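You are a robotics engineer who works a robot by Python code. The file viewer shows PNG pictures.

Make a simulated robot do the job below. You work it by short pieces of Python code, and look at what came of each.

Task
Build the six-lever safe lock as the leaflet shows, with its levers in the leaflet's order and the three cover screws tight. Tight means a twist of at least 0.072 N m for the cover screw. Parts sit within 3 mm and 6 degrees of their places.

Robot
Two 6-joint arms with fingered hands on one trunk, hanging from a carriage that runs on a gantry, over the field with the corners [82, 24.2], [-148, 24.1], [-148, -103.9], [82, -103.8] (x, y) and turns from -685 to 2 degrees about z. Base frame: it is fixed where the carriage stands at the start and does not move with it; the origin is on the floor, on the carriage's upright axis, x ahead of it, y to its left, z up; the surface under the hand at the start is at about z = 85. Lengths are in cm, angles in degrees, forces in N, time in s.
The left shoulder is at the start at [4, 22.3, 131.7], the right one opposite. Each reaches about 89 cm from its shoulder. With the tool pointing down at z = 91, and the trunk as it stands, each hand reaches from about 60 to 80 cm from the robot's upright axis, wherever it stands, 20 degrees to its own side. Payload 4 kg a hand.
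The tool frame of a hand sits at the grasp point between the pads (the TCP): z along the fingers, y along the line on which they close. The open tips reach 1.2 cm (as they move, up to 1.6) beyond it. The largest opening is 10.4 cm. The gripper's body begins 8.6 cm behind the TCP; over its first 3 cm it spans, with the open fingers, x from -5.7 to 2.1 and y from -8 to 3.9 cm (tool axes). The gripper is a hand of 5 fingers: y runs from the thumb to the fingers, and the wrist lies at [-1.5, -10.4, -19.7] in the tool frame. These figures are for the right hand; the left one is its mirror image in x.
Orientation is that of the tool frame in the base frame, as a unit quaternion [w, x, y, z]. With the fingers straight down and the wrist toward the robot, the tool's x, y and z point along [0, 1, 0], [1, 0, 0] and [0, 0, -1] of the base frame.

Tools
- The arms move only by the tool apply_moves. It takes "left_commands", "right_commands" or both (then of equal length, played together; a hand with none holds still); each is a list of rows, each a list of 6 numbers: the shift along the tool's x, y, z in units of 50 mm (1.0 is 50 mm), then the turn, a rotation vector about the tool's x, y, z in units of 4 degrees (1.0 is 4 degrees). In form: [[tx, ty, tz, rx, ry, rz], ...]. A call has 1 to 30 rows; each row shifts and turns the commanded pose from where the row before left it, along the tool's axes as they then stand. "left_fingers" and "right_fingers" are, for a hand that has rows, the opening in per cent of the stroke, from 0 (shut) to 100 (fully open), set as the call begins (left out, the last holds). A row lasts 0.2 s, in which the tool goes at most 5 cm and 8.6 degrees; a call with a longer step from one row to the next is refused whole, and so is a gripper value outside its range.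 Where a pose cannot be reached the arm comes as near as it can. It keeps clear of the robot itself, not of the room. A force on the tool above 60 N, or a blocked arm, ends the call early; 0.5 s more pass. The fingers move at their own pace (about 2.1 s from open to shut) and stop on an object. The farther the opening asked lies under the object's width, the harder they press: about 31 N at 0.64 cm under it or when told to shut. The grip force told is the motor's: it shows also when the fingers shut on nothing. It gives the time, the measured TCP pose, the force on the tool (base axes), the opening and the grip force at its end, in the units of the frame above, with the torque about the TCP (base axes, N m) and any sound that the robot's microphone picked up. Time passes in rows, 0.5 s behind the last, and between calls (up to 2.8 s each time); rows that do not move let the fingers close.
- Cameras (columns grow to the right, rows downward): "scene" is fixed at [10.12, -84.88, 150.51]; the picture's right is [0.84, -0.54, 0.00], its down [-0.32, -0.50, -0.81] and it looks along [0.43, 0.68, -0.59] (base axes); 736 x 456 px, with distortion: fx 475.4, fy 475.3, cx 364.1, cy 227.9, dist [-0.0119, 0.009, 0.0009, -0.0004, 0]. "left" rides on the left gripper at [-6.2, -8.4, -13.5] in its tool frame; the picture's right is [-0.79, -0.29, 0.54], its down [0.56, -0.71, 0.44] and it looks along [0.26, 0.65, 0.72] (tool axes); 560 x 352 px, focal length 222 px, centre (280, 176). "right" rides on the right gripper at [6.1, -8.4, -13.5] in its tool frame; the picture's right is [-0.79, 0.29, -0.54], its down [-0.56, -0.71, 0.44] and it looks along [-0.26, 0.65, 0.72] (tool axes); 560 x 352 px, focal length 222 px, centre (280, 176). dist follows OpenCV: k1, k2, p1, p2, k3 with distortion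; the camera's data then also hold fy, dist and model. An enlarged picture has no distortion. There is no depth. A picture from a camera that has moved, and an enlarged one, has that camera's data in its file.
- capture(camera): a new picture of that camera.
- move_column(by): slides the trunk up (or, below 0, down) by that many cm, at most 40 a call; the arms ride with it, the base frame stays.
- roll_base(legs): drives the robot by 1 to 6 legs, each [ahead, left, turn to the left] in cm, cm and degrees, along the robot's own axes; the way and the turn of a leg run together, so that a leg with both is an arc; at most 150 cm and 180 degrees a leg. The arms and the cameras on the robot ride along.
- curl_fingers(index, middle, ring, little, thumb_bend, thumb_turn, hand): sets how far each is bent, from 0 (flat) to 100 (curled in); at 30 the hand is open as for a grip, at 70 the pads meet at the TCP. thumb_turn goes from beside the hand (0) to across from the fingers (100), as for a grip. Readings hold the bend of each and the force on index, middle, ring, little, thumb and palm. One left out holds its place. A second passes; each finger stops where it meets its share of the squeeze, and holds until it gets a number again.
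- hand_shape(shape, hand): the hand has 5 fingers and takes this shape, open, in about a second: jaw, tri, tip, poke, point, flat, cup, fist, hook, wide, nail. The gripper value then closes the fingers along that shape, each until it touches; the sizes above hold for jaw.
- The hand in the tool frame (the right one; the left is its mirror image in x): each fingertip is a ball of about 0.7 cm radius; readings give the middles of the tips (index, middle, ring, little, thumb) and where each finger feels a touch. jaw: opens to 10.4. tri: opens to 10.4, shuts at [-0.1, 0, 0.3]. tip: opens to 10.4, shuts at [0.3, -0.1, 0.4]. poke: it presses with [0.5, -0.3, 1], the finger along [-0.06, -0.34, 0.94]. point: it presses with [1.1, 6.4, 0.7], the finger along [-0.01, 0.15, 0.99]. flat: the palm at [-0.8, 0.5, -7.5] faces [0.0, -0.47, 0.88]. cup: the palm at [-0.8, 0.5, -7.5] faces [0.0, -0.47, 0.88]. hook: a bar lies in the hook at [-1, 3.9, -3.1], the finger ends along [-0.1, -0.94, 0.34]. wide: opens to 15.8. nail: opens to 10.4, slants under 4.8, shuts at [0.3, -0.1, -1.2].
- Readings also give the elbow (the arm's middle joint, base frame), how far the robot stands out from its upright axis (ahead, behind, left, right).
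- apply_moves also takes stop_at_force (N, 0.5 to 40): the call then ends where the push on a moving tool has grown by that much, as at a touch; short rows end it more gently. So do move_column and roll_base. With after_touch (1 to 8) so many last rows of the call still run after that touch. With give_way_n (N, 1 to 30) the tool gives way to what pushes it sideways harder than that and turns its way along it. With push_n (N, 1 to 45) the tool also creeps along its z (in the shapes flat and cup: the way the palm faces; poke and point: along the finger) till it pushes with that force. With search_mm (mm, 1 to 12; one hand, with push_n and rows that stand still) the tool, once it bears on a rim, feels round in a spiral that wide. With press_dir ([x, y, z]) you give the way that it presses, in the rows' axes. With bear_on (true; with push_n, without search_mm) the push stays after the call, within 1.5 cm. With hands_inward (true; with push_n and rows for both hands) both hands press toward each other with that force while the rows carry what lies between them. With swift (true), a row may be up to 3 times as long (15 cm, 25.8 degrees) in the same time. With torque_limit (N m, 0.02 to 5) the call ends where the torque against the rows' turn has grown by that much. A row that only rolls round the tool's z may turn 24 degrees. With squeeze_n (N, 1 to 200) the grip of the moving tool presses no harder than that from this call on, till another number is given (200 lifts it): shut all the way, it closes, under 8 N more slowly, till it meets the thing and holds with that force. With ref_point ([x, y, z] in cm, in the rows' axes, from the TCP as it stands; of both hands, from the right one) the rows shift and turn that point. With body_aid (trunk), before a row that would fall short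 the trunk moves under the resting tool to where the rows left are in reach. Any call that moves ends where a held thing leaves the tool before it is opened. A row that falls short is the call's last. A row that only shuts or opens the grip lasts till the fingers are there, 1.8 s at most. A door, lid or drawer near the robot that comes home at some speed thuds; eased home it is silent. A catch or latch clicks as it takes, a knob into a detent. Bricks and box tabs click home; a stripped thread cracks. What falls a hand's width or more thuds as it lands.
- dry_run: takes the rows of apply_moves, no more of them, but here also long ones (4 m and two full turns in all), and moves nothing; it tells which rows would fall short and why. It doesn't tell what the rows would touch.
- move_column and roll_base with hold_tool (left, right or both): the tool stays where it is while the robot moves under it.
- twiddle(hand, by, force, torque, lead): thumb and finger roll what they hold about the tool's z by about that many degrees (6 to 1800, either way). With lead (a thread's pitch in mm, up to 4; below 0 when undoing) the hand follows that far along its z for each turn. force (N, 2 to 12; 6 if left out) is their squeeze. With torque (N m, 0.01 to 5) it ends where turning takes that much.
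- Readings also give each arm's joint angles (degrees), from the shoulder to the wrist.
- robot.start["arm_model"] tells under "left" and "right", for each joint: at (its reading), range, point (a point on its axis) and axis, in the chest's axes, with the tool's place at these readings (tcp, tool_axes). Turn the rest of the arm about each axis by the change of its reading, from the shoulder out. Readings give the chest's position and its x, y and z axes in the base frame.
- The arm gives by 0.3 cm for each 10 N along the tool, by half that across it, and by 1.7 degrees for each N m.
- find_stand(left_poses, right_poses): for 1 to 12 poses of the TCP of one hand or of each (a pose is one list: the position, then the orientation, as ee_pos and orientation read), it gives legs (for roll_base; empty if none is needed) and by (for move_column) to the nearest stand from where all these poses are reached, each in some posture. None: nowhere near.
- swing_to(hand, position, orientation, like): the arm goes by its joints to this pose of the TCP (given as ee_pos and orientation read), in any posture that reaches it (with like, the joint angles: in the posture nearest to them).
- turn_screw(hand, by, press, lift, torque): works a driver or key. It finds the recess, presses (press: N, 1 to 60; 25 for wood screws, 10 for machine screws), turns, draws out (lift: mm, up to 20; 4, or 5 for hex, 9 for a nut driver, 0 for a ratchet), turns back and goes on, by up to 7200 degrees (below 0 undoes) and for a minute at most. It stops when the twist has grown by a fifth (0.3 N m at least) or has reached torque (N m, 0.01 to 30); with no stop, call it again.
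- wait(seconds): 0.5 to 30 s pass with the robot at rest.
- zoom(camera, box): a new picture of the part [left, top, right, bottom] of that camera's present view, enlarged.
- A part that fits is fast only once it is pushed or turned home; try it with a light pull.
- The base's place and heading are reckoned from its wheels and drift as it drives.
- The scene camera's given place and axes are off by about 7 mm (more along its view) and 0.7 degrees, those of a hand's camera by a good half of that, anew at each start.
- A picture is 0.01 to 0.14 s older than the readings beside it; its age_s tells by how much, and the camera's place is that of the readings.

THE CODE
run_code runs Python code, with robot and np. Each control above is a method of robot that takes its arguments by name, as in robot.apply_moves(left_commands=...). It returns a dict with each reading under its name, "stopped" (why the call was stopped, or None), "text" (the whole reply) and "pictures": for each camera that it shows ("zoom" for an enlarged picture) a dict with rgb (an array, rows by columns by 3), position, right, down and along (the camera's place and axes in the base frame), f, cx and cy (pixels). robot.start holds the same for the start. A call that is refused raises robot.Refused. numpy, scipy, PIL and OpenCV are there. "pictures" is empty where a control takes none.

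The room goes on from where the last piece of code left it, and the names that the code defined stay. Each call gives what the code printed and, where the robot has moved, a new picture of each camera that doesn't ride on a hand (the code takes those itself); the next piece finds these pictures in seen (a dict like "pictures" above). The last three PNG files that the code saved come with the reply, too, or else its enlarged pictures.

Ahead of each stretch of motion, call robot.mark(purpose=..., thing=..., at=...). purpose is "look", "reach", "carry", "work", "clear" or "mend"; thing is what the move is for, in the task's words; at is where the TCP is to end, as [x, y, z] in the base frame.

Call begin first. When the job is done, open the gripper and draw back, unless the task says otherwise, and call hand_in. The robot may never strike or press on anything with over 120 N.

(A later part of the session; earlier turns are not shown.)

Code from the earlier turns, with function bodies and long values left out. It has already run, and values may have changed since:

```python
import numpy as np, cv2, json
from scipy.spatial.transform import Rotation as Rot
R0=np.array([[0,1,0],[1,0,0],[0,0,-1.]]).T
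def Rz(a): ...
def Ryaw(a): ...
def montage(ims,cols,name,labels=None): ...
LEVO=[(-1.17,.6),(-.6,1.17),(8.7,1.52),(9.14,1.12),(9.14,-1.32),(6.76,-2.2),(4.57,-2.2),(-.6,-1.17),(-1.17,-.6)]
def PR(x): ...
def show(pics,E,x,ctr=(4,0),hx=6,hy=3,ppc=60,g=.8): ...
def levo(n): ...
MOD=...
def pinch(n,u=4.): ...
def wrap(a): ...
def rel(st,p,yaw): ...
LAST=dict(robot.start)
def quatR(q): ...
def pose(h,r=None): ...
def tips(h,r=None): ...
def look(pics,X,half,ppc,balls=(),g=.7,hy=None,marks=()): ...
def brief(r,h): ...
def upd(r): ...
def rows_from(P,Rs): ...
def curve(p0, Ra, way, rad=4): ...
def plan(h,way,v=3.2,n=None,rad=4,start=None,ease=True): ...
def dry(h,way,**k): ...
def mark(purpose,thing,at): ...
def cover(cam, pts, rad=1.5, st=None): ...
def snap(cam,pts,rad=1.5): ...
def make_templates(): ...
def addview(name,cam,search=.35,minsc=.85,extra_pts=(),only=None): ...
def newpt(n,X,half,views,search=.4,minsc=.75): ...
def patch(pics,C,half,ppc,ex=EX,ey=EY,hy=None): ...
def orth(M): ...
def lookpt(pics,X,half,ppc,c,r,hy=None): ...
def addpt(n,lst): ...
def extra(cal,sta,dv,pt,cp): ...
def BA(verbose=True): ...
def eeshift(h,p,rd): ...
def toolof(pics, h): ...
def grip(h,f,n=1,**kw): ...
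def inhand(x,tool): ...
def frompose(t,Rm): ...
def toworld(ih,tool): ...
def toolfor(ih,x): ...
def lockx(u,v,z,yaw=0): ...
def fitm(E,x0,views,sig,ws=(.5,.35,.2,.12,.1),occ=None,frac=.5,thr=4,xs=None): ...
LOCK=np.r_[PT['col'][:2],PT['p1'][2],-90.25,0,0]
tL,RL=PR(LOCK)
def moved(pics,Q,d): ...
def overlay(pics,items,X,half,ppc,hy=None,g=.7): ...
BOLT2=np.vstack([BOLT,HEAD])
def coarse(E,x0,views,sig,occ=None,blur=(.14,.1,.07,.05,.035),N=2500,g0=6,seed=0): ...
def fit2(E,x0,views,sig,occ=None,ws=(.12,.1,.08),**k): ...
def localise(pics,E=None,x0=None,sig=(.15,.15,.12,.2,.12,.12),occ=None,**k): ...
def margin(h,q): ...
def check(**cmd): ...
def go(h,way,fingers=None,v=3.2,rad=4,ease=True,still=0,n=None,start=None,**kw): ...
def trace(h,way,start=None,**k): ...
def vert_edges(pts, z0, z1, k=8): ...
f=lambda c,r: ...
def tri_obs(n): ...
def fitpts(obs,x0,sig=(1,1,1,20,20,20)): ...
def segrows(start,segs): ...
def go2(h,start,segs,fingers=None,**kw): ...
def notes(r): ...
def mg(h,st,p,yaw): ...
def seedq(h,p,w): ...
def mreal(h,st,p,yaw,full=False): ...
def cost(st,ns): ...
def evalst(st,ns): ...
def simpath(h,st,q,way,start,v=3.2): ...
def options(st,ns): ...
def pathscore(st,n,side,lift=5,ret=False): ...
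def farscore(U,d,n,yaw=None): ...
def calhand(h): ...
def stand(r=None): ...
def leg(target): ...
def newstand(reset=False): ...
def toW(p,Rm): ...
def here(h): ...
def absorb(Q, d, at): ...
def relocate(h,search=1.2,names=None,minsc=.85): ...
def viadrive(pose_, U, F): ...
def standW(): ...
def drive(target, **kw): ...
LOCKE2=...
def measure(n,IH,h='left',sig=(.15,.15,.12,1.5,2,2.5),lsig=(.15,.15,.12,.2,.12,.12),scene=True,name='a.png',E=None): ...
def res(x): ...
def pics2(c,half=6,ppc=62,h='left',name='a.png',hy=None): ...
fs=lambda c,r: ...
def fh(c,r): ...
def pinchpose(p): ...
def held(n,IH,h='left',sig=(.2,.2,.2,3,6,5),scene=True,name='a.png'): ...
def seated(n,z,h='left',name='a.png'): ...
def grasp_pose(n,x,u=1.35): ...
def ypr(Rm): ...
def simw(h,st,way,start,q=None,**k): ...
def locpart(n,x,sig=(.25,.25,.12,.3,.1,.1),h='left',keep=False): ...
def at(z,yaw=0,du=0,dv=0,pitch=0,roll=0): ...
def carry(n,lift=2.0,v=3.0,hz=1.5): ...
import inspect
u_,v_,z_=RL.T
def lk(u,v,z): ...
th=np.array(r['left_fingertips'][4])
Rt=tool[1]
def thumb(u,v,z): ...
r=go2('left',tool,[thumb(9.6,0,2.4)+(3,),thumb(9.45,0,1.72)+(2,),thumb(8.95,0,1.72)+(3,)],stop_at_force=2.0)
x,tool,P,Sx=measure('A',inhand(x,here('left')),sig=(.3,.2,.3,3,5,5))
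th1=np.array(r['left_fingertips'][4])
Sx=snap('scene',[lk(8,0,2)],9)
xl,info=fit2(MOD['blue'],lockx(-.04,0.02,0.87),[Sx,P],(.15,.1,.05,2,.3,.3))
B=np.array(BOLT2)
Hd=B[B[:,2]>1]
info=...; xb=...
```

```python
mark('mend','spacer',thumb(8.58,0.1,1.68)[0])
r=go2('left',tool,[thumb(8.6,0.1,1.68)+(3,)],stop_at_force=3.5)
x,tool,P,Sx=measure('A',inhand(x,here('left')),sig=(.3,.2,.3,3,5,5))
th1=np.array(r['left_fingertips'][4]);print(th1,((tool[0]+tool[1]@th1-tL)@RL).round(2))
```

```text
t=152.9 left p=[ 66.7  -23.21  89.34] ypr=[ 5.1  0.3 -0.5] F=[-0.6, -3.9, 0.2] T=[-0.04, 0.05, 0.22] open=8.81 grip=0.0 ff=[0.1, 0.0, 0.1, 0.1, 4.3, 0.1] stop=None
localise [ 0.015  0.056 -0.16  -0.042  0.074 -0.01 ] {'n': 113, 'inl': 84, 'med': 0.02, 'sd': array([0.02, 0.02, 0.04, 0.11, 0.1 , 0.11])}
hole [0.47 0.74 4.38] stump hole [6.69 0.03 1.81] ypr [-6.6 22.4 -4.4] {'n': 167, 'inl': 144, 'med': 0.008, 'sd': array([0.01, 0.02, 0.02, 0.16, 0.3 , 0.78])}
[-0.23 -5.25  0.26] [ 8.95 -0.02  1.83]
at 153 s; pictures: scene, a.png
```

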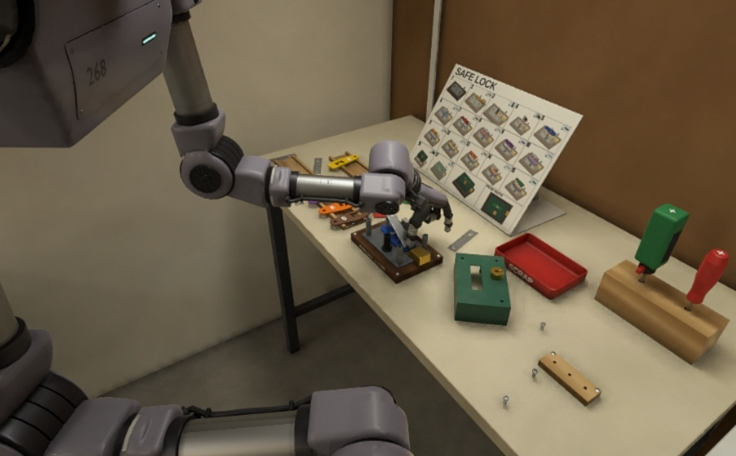

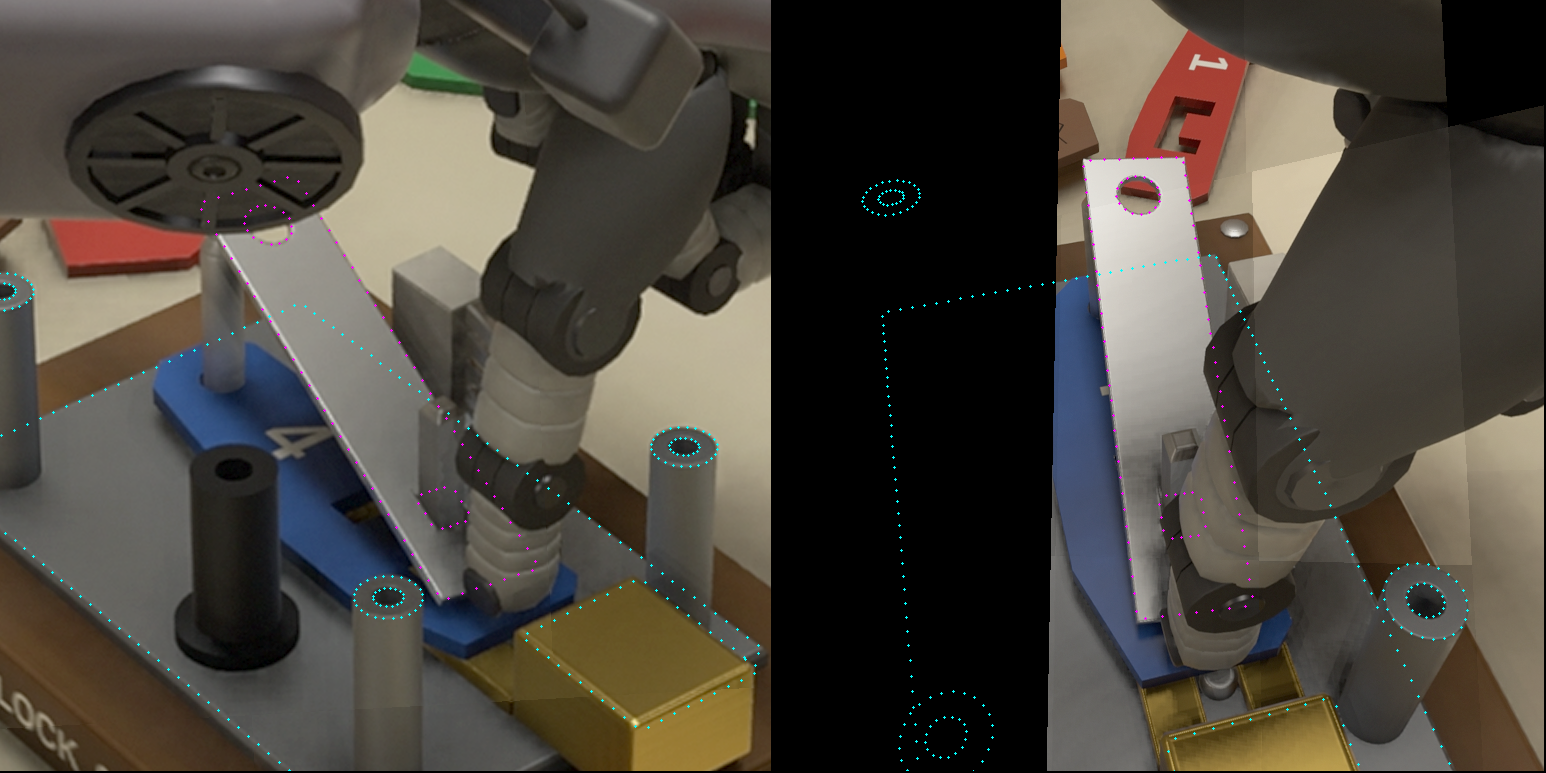

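```python
p0=tool[0].copy();Rt=tool[1]
hov=(lk(1.6,0.2,7.6),Ryaw(0))
mark('mend','spacer',hov[0])
segs=[(p0+0.3*v_+0.05*u_,Rt,2),(p0+0.3*v_+0.85*u_+.1*z_,Rt,3),(p0+0.3*v_+0.9*u_+2.5*z_,Rt,2),(p0+0.0*v_+0.6*u_+4.8*z_,Rt,2),(p0-1.2*v_-1.5*u_+5.6*z_,Rt,1),(hov[0]+1*u_+.5*v_,hov[1],2),hov+(1,)]
print(simw('left',standW(),[s[:2] for s in segs],tool))
r=go2('left',tool,segs)
r=upd(robot.hand_shape(shape='tri',hand='left'));print(r['left_fingertips'],r['left_opening'])
x,tool,P,Sx=measure('A',inhand(x,here('left')),sig=(.3,.6,.3,6,5,5))
```

```text
(array([-15.,   6., 112., -18., -67.,  41.]), np.float64(8.2), 63, 6)
t=156.0 left p=[ 61.56 -16.42  94.91] ypr=[-0.6  0.   0.3] F=[0.1, 0.4, 0.1] T=[0.0, -0.01, 0.01] open=8.81 grip=0.1 ff=[0.0, 0.1, 0.0, 0.0, 0.1, 0.0] stop=None
[[-1.06, 5.89, 0.28], [1.0, 5.5, 0.46], [2.62, -0.69, -5.59], [4.22, -1.0, -6.24], [-0.03, -5.88, 0.24]] 10.02
localise [ 0.139  0.076 -0.141  0.048  0.061 -0.008] {'n': 229, 'inl': 192, 'med': 0.011, 'sd': array([0.01, 0.01, 0.02, 0.07, 0.1 , 0.1 ])}
hole [0.41 0.13 4.24] stump hole [6.68 0.05 1.68] ypr [-0.7 22.2  1.7] {'n': 204, 'inl': 197, 'med': 0.006, 'sd': array([0.02, 0.02, 0.03, 0.23, 0.36, 0.6 ])}
at 157 s; pictures: scene, a.png
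```

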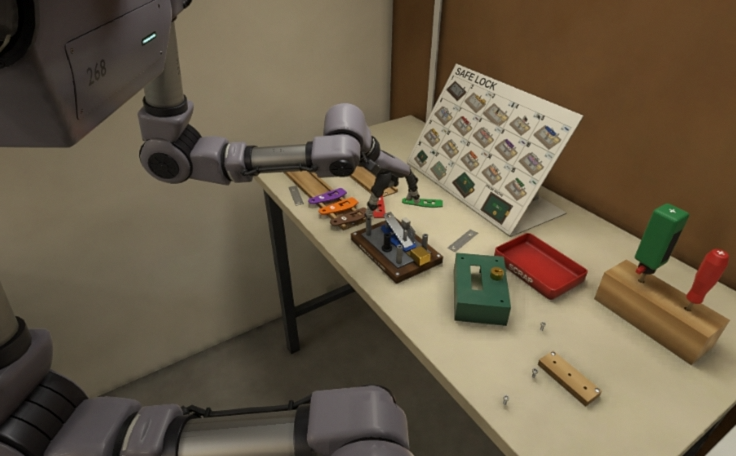

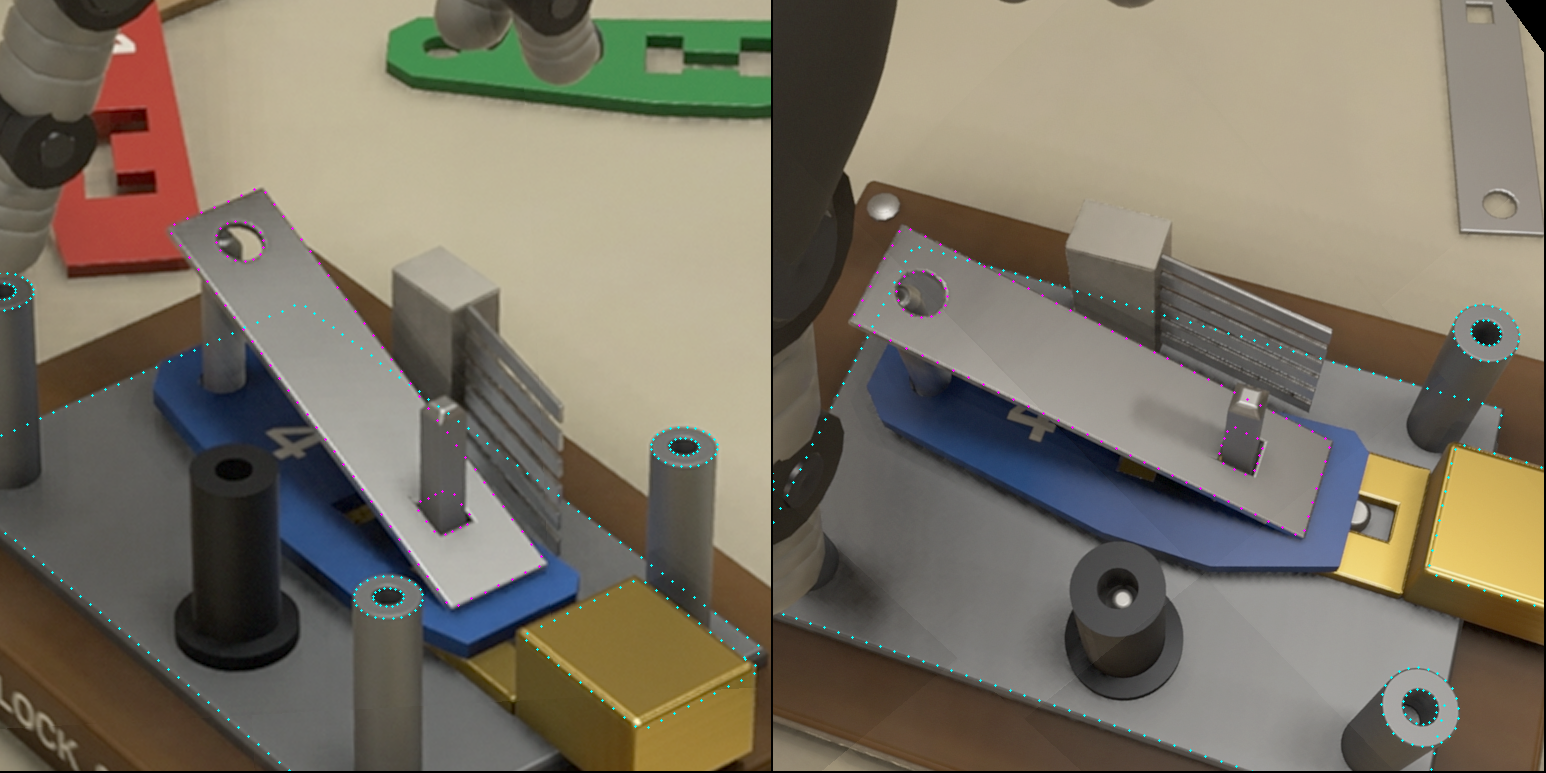

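```python
xg=x.copy();xg[5]=0;xg[4]=20
t,Rm=PR(x);Rg=PR(xg)[1]@Rz(90)@R0
c=t+Rm@[0.4,0,-0.11];pg=c-Rg@[0,0,0.35]
pre=pg-1.3*Rg[:,2]
print(ypr(Rg),simw('left',standW(),[(pre,Rg),(pg,Rg)],tool))
mark('mend','spacer',pg)
r=go2('left',tool,[(pre,Rg,6)],fingers=33)
print(r['left_fingertips'])
x,tool,P,Sx=measure('A',inhand(x,here('left')),sig=(.1,.1,.1,1,1,1))
print([((tool[0]+tool[1]@np.array(a)-t)@Rm).round(2) for a in r['left_fingertips']])
```

```text
[-0.96  0.   20.  ] (array([-10.,  -3.,  97., -40., -68.,  35.]), np.float64(7.2), 68, 8)
t=158.6 left p=[ 61.65 -16.23  92.98] ypr=[-1.  -0.2 20.1] F=[-0.2, 0.1, -0.5] T=[-0.01, -0.02, -0.02] open=3.35 grip=0.2 ff=[0.0, 0.0, 0.0, 0.0, 0.1, 0.0] stop=None
[[-0.83, 2.37, 0.45], [0.92, 2.24, 0.38], [2.61, -0.67, -5.55], [4.22, -1.0, -6.24], [-0.03, -2.65, 0.26]]
localise [ 0.084  0.006 -0.114  0.007  0.007  0.03 ] {'n': 262, 'inl': 240, 'med': 0.009, 'sd': array([0.01, 0.01, 0.01, 0.07, 0.08, 0.08])}
hole [0.44 0.13 4.25] stump hole [6.71 0.04 1.68] ypr [-0.8 22.3  1.4] {'n': 197, 'inl': 174, 'med': 0.007, 'sd': array([0.02, 0.02, 0.03, 0.22, 0.3 , 0.52])}
[array([1.11, 2.48, 1.04]), array([-0.64,  2.35,  1.05]), array([-2.55, -0.43,  6.97]), array([-4.18, -0.75,  7.61]), array([ 0.31, -2.54,  1.31])]
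at 159 s; pictures: scene, a.png
```

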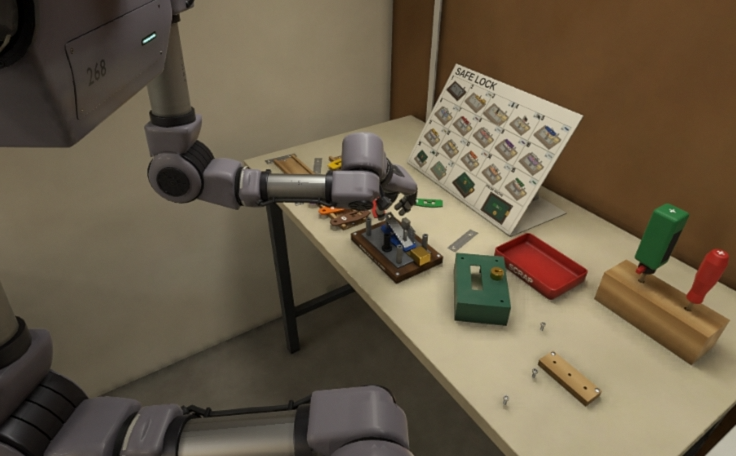

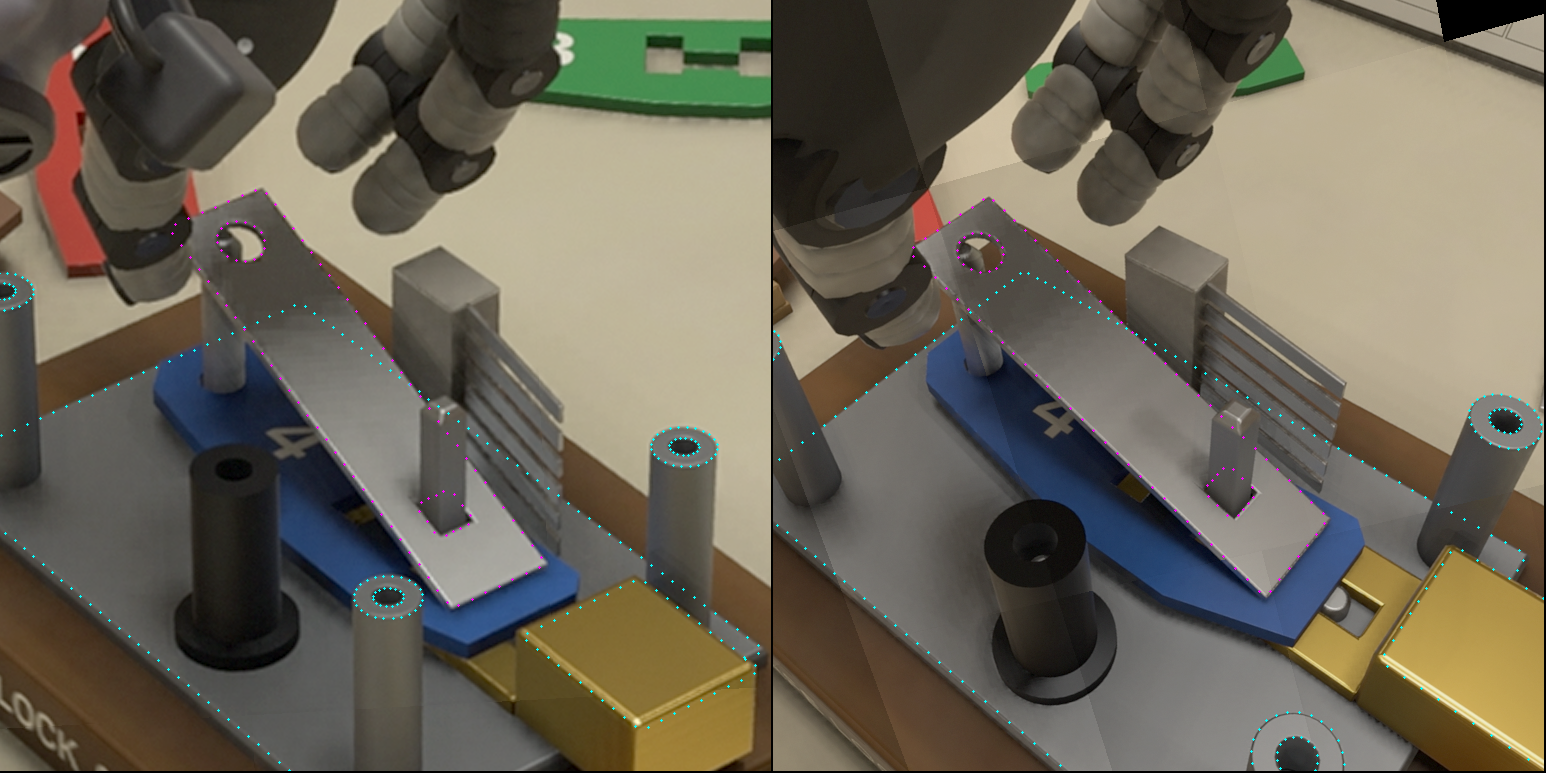

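```python
t,Rm=PR(x)
tips=np.array(LAST['left_fingertips'])
Rg=Rm@Rot.from_euler('X',0.8,degrees=True).as_matrix()@Rz(90)@R0
cen=np.array([(tips[0,0]+tips[1,0])/2,-0.1,(tips[4,2]*2+tips[0,2]+tips[1,2])/4])
pg=t+Rm@[0.3,0,-0.09]-Rg@cen
print([((pg+Rg@a-t)@Rm).round(2) for a in tips[[0,1,4]]])
r=go2('left',tool,[(pg,Rg,3)],stop_at_force=2.5)
if not r['stopped']:
    r=grip('left',0,squeeze_n=5)
x,tool,P,Sx=measure('A',inhand(x,here('left')),sig=(.2,.2,.2,2,2,5))
t,Rm=PR(x);print([((tool[0]+tool[1]@np.array(a)-t)@Rm).round(2) for a in r['left_fingertips']])
```

```text
[array([ 1.18,  2.47, -0.17]), array([-0.57,  2.34, -0.1 ]), array([ 0.38, -2.55, -0.05])]
t=159.6 left p=[ 61.61 -15.78  91.78] ypr=[-1.8 -1.8 22.6] F=[0.0, -0.3, 0.1] T=[-0.01, -0.01, -0.02] open=3.49 grip=0.1 ff=[0.0, 0.1, 0.0, 0.1, 0.0, 0.1] stop=None
t=161.1 left p=[ 61.58 -15.77  91.8 ] ypr=[-1.9 -1.6 22.4] F=[-0.6, -0.4, 0.7] T=[-0.01, 0.04, 0.01] open=1.81 grip=4.4 ff=[1.8, 2.8, 0.0, 0.0, 5.3, 0.0] stop=None
tips [[-0.7, 1.79, 0.47], [1.01, 1.64, 0.39], [2.63, -0.7, -5.91], [4.11, -1.0, -6.53], [-0.02, -1.72, 0.35]]
localise [ 0.032 -0.094 -0.02   0.094  0.016  0.028] {'n': 259, 'inl': 229, 'med': 0.011, 'sd': array([0.01, 0.01, 0.01, 0.07, 0.07, 0.08])}
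hole [0.46 0.17 4.29] stump hole [6.73 0.07 1.73] ypr [-0.9 22.3 -1.1] {'n': 186, 'inl': 166, 'med': 0.017, 'sd': array([0.03, 0.03, 0.03, 0.27, 0.33, 0.59])}
[array([ 1.03,  1.82, -0.23]), array([-0.68,  1.66, -0.16]), array([-2.28, -1.  ,  6.01]), array([-3.76, -1.34,  6.62]), array([ 0.36, -1.69, -0.29])]
at 161 s; pictures: scene, a.png
```

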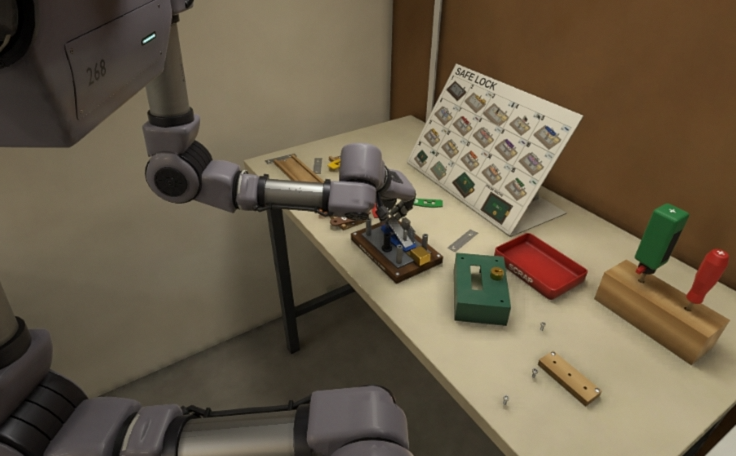

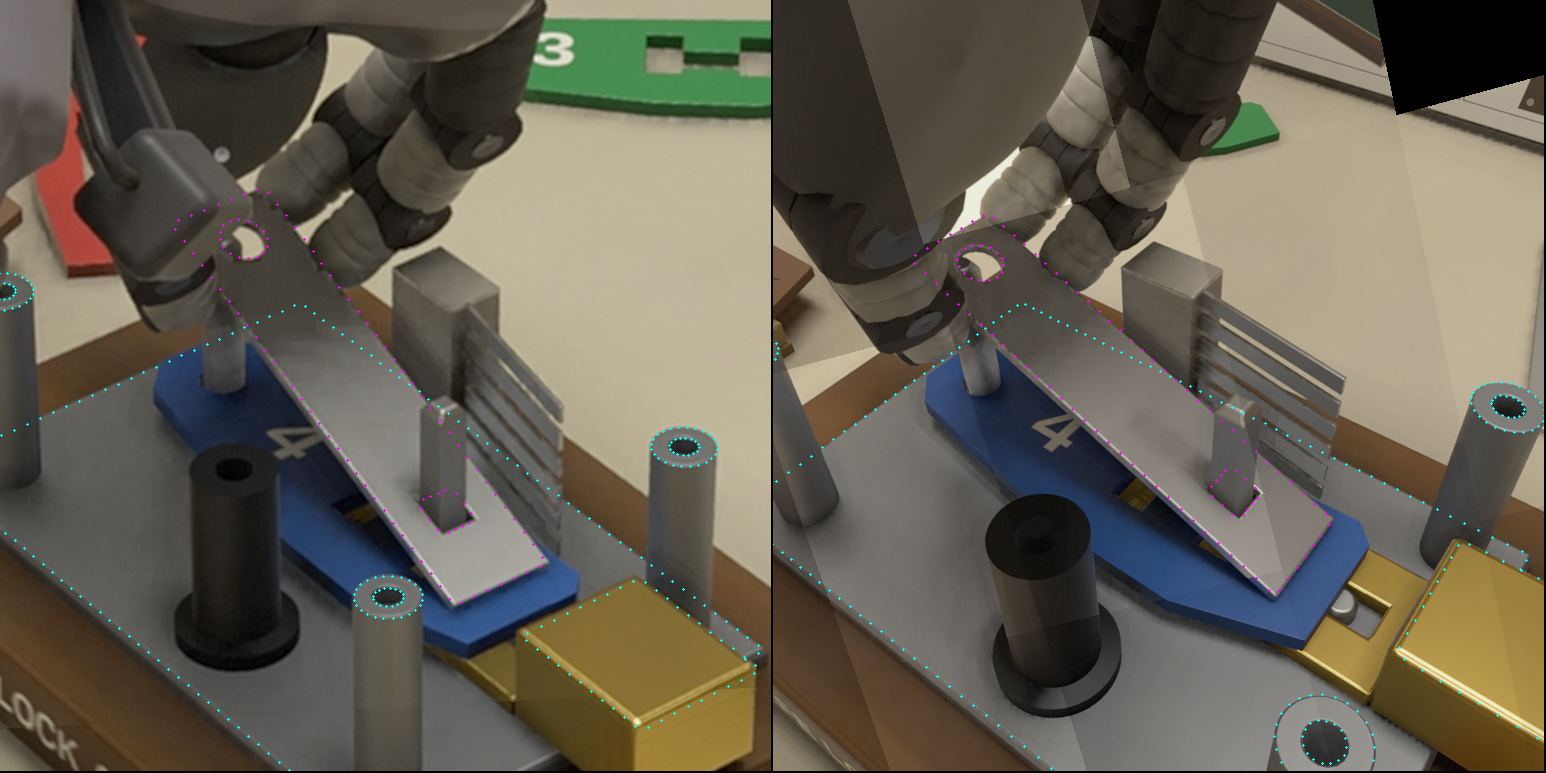

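```python
IH=inhand(x,tool)
def sp(th_,z,v=0.02,yaw=0):
    a=np.radians(th_);xt=lockx(6.70+.11*np.sin(a)-6.77*np.cos(a),v,z,yaw);xt[4]=th_;return toolfor(IH,xt)
segs=[sp(20,4.45,.12,-.8)+(1,),sp(16,4.45,.06,-.4)+(2,),sp(11,4.45)+(2,),sp(6,4.45)+(3,)]
mark('mend','spacer',segs[-1][0])
r=go2('left',tool,segs,stop_at_force=3)
x,tool,P,Sx=measure('A',IH,sig=(.2,.2,.2,2,6,5))
I2=inhand(x,tool);print(I2[0],Rot.from_matrix(R0@I2[1]).as_euler('ZYX',degrees=True).round(1),IH[0])
```

```text
t=163.1 left p=[ 61.54 -15.35  92.  ] ypr=[-0.8 -2.9  6.2] F=[0.3, -1.1, -1.5] T=[-0.02, 0.01, -0.03] open=1.83 grip=4.7 ff=[1.4, 2.8, 0.0, 0.1, 4.5, 0.0] stop=None
localise [ 0.102  0.025 -0.126  0.101  0.022  0.035] {'n': 259, 'inl': 213, 'med': 0.013, 'sd': array([0.01, 0.01, 0.02, 0.07, 0.09, 0.09])}
hole [0.28 0.09 4.26] stump hole [6.66 0.16 2.  ] ypr [ 0.6 19.6 -4.8] {'n': 198, 'inl': 180, 'med': 0.007, 'sd': array([0.02, 0.02, 0.03, 0.25, 0.32, 0.43])}
[0.044 0.014 0.331] [-90.   13.5  -7.8] [ 0.334 -0.014  0.144]
at 163 s; pictures: scene, a.png
```

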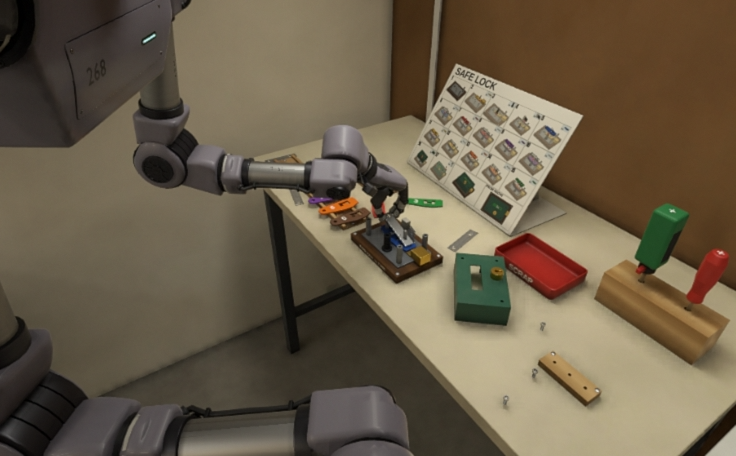

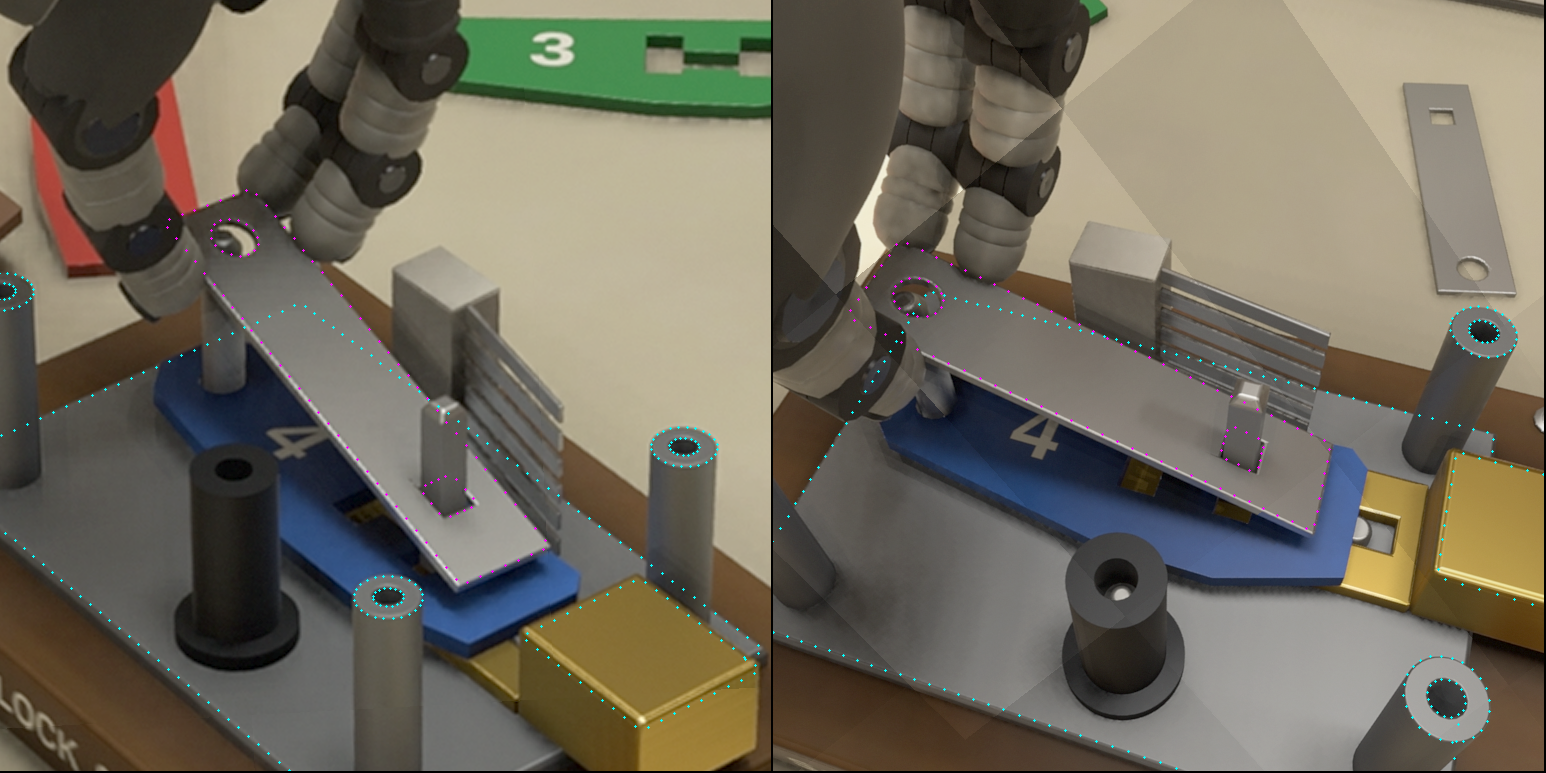

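```python
t,Rm=PR(x);print(r['left_fingertips']);print([((tool[0]+tool[1]@np.array(a)-t)@Rm).round(2) for a in r['left_fingertips']])
print({k:v for k,v in r.items() if k.startswith('left') and k not in('left_fingertips',)})
montage([look(v,t+Rm@[0.3,0,0],2.6,140) for v in (Sx,P)],2,'a.png')
```

```text
[[-0.72, 1.6, 0.38], [1.01, 1.64, 0.39], [2.73, -0.51, -6.43], [4.31, -0.75, -6.92], [-0.08, -1.68, 0.32]]
[array([0.75, 1.55, 0.35]), array([-0.93,  1.65, -0.06]), array([-4.19, -1.33,  5.82]), array([-5.85, -1.58,  5.89]), array([ 0.12, -1.68, -0.19])]
{'left_ee_pos': [61.54, -15.35, 92.0], 'left_orientation': [-0.02, 0.71, 0.702, 0.056], 'left_ft_force': [0.3, -1.1, -1.5], 'left_wrist_torque': [-0.02, 0.01, -0.03], 'left_opening': 1.83, 'left_grip_force': 4.7, 'left_shape': 'tri', 'left_bend': [63.0, 63.0, 100.0, 100.0, 63.0, 100.0], 'left_finger forces': [1.4, 2.8, 0.0, 0.1, 4.5, 0.0], 'left_touch': [[-0.58, 1.16, 0.7], [1.02, 1.14, 0.28], None, None, [-0.08, -1.04, 0.41]], 'left_joint angles': [-16.1, 3.1, 0.0, 104.5, -27.3, -60.2, 41.7], 'left_elbow': [21.99, -2.27, 111.98], "left joints allow a turn about the tool's z of": [150.0, -100.0]}
at 163 s; pictures: a.png
```

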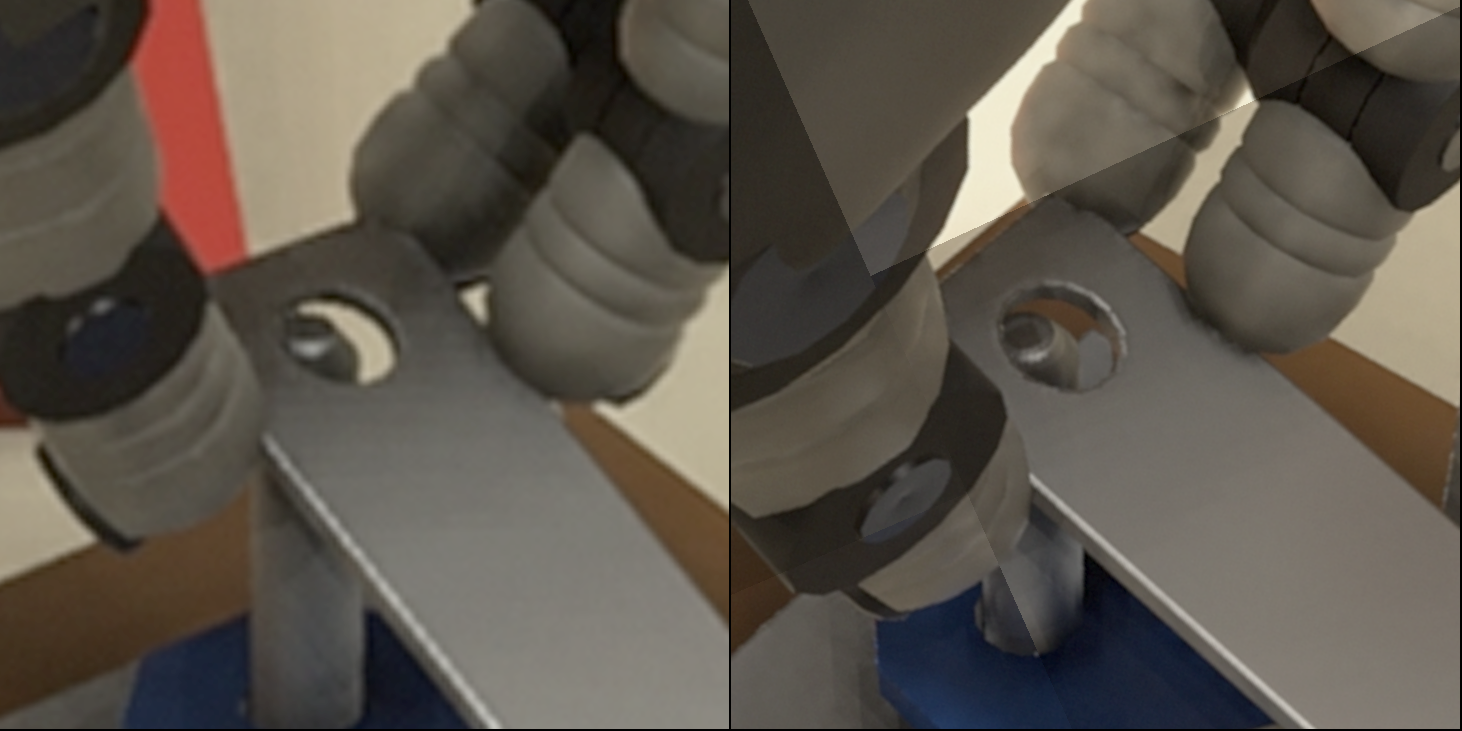

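```python
xr=lockx(0.40,0.12,4.24,-0.6);xr[4]=22.2
t,Rm=PR(xr)
Rg=Rm@Rot.from_euler('YX',[10,0.8],degrees=True).as_matrix()@Rz(90)@R0
tips0=np.array([[-0.72,1.75,0.45],[1.0,1.68,0.39],[-0.03,-1.72,0.35]])
cen=np.array([0.14,-0.02,0.385])
pg=t+Rm@[0.55,0,-0.14]-Rg@cen
print([((pg+Rg@a-t)@Rm).round(2) for a in tips0],[((pg+Rg@a-tL)@RL).round(2) for a in tips0],simw('left',standW(),[(pg,Rg)],tool))
mark('mend','spacer',pg)
r=go2('left',tool,[tool+(2,),(pg,Rg,5)],fingers=30,stop_at_force=3)
x,tool,P,Sx=measure('A',inhand(xr,here('left')),sig=(.2,.2,.2,2,3,4))
t,Rm=PR(x);print([((tool[0]+tool[1]@np.array(a)-t)@Rm).round(2) for a in np.array(r['left_fingertips'])[[0,1,4]]])
```

```text
[array([ 1.39,  1.77, -0.33]), array([-0.29,  1.7 ,  0.03]), array([ 0.72, -1.7 , -0.16])] [array([1.58, 1.88, 3.41]), array([0.16, 1.82, 4.38]), array([ 0.99, -1.59,  3.82])] (array([ -6.,  -7.,  89., -55., -69.,  36.]), np.float64(3.3), 63, 7)
t=166.0 left p=[ 61.66 -16.14  91.57] ypr=[-1.5 -1.  32.4] F=[0.2, 1.3, 1.2] T=[-0.07, -0.04, 0.04] open=2.99 grip=0.0 ff=[1.8, 0.1, 0.0, 0.0, 0.0, 0.0] stop=None
localise [-0.076  0.078  0.022  0.058  0.034 -0.018] {'n': 256, 'inl': 221, 'med': 0.011, 'sd': array([0.01, 0.01, 0.01, 0.07, 0.06, 0.08])}
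hole [0.45 0.13 4.22] stump hole [6.74 0.07 1.71] ypr [-0.5 21.7  0. ] {'n': 167, 'inl': 149, 'med': 0.015, 'sd': array([0.03, 0.03, 0.03, 0.29, 0.35, 0.62])}
[array([ 1.29,  2.48, -0.22]), array([-0.44,  2.34,  0.1 ]), array([ 0.62, -2.36, -0.08])]
at 166 s; pictures: scene, a.png
```

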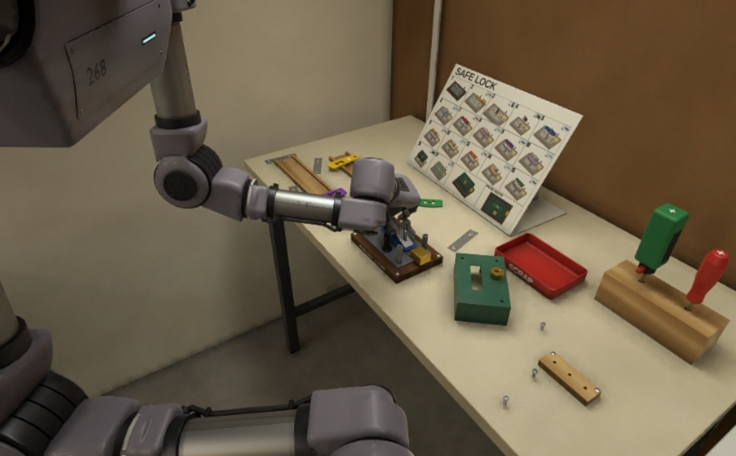

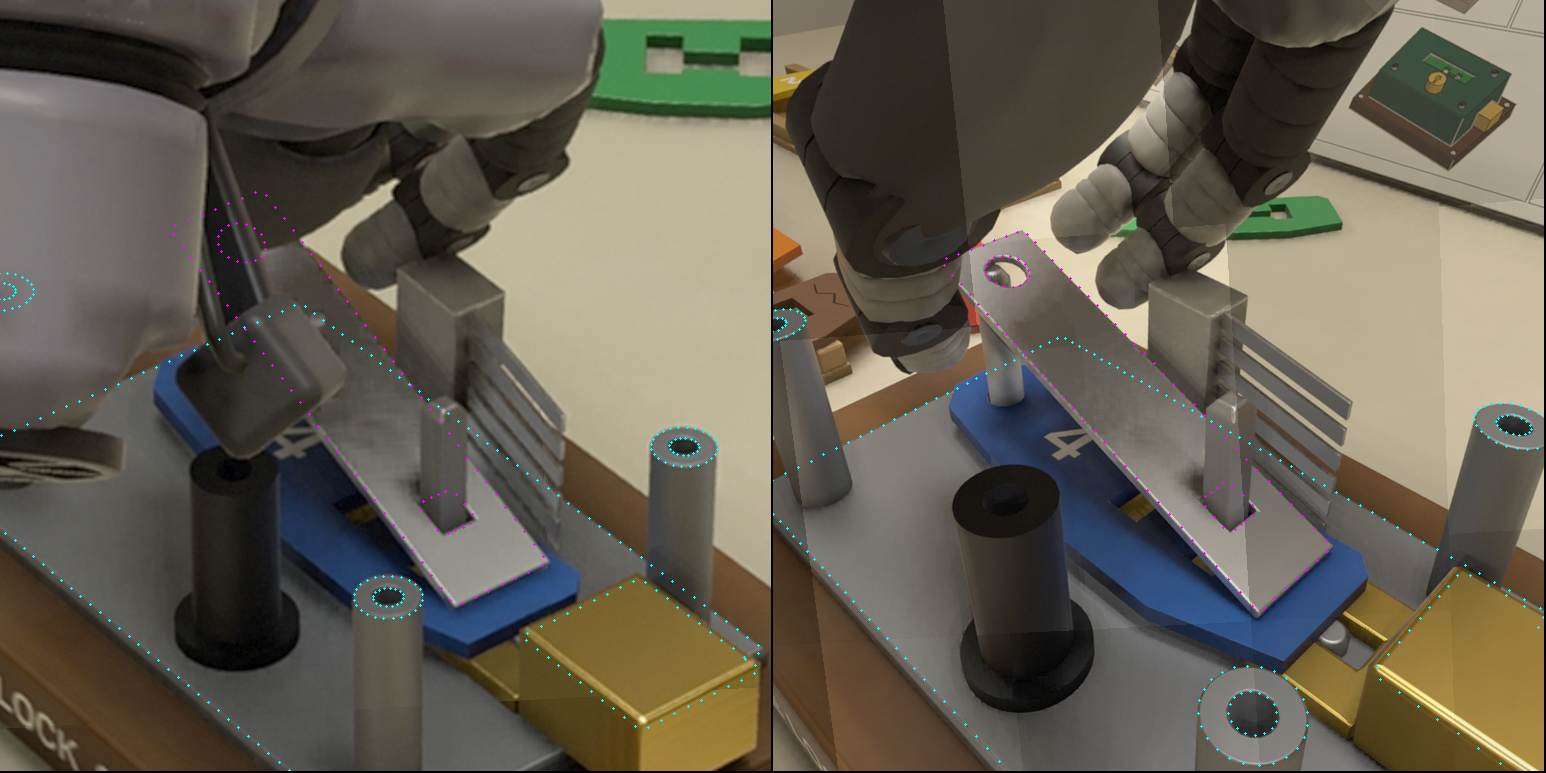

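```python
pg=tool[0]+Rm@[-0.05,0,-0.08]
r=go2('left',tool,[tool+(3,),(pg,tool[1],1),(pg,tool[1],3)],fingers=0,squeeze_n=8)
x,tool,P,Sx=measure('A',inhand(x,here('left')),sig=(.2,.2,.2,2,4,5))
t,Rm=PR(x);print([((tool[0]+tool[1]@np.array(a)-t)@Rm).round(2) for a in np.array(r['left_fingertips'])[[0,1,4]]],r['left_touch'])
```

```text
t=168.1 left p=[ 61.76 -16.13  91.52] ypr=[-1.5 -0.9 32.4] F=[0.2, -0.2, 3.0] T=[0.0, 0.04, 0.01] open=1.5 grip=8.1 ff=[5.8, 5.2, 0.1, 0.1, 9.3, 0.0] stop=None
localise [ 0.031  0.069 -0.     0.041  0.08   0.033] {'n': 253, 'inl': 217, 'med': 0.009, 'sd': array([0.01, 0.01, 0.01, 0.07, 0.06, 0.08])}
hole [ 0.45 -0.    4.21] stump hole [6.74 0.08 1.72] ypr [ 0.7 21.6  0.5] {'n': 165, 'inl': 142, 'med': 0.013, 'sd': array([0.03, 0.03, 0.03, 0.3 , 0.35, 0.63])}
[array([ 1.27,  1.56, -0.3 ]), array([-0.38,  1.62,  0.04]), array([ 0.58, -1.68, -0.15])] [[-0.8, 1.18, 0.24], [1.03, 0.9, 0.4], None, None, [0.03, -1.23, 0.34]]
at 168 s; pictures: scene, a.png
```

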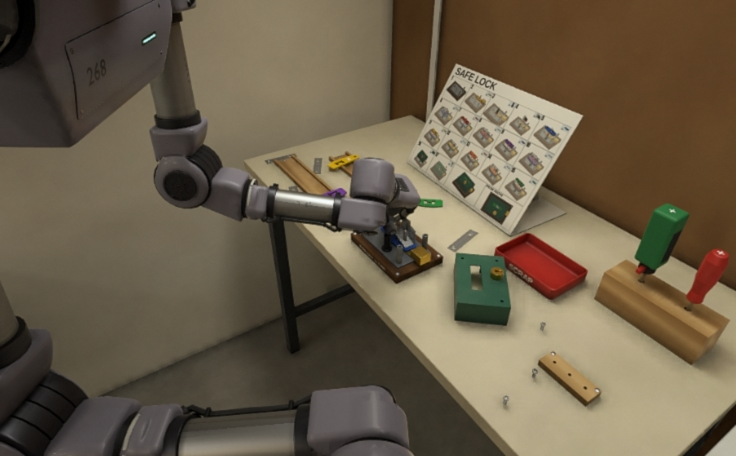

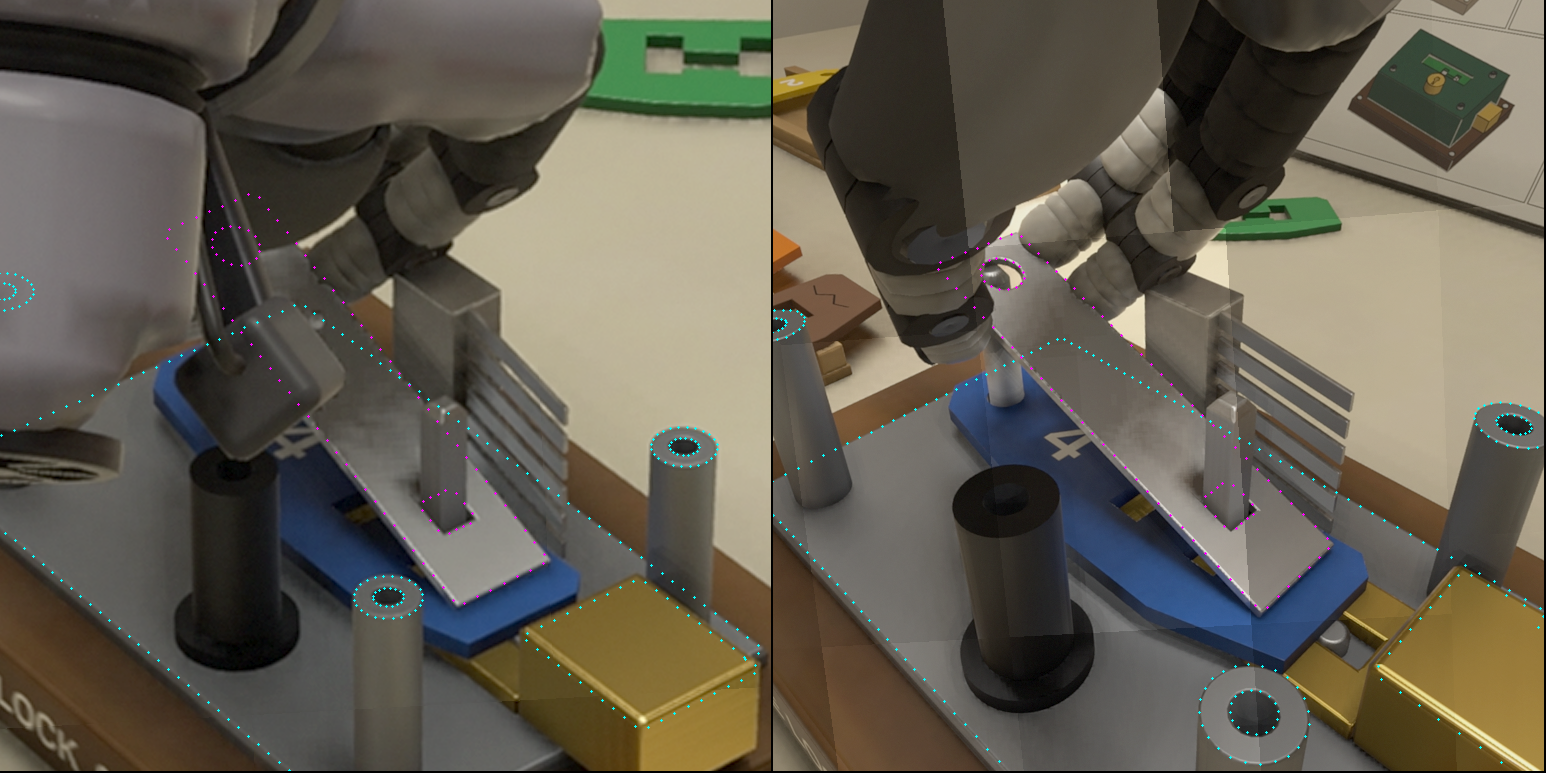

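```python
IH=inhand(x,tool)
def sp(th_,z,v=0.0,yaw=0.1,lag=0):
    a=np.radians(th_+lag);xt=lockx(6.72+.11*np.sin(a)-6.77*np.cos(a),v,z,yaw);xt[4]=th_;return toolfor(IH,xt)
segs=[sp(20,4.4,0,.4,1)+(1,),sp(16,4.42,0,.2,2)+(2,),sp(11,4.42,0,.1,2)+(3,)]
mark('mend','spacer',segs[-1][0])
r=go2('left',tool,segs)
x,tool,P,Sx=measure('A',IH,sig=(.2,.2,.2,2,6,5))
I2=inhand(x,tool);print(I2[0],Rot.from_matrix(R0@I2[1]).as_euler('ZYX',degrees=True).round(1),IH[0],Rot.from_matrix(R0@IH[1]).as_euler('ZYX',degrees=True).round(1))
t,Rm=PR(x);print([((tool[0]+tool[1]@np.array(a)-t)@Rm).round(2) for a in np.array(r['left_fingertips'])[[0,1,4]]])
```

```text
t=169.7 left p=[ 61.74 -15.82  91.83] ypr=[-1.4 -0.6 21.8] F=[0.0, -1.3, -0.8] T=[-0.02, 0.0, 0.02] open=1.45 grip=5.3 ff=[2.7, 3.4, 0.0, 0.1, 6.3, 0.1] stop=None
localise [ 0.108 -0.027 -0.091  0.032  0.009  0.011] {'n': 257, 'inl': 221, 'med': 0.008, 'sd': array([0.01, 0.01, 0.01, 0.07, 0.07, 0.08])}
hole [ 0.12 -0.07  4.35] stump hole [ 6.67 -0.01  2.64] ypr [ 0.6 14.6 -1.8] {'n': 182, 'inl': 156, 'med': 0.01, 'sd': array([0.03, 0.03, 0.03, 0.23, 0.26, 0.49])}
[ 0.593 -0.247  0.363] [-88.5  -7.   -3.3] [ 0.608 -0.217  0.308] [-88.6 -10.5  -1.5]
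[array([ 1.28,  1.59, -0.11]), array([-0.38,  1.64,  0.12]), array([ 0.61, -1.68, -0.13])]
at 170 s; pictures: scene, a.png
```

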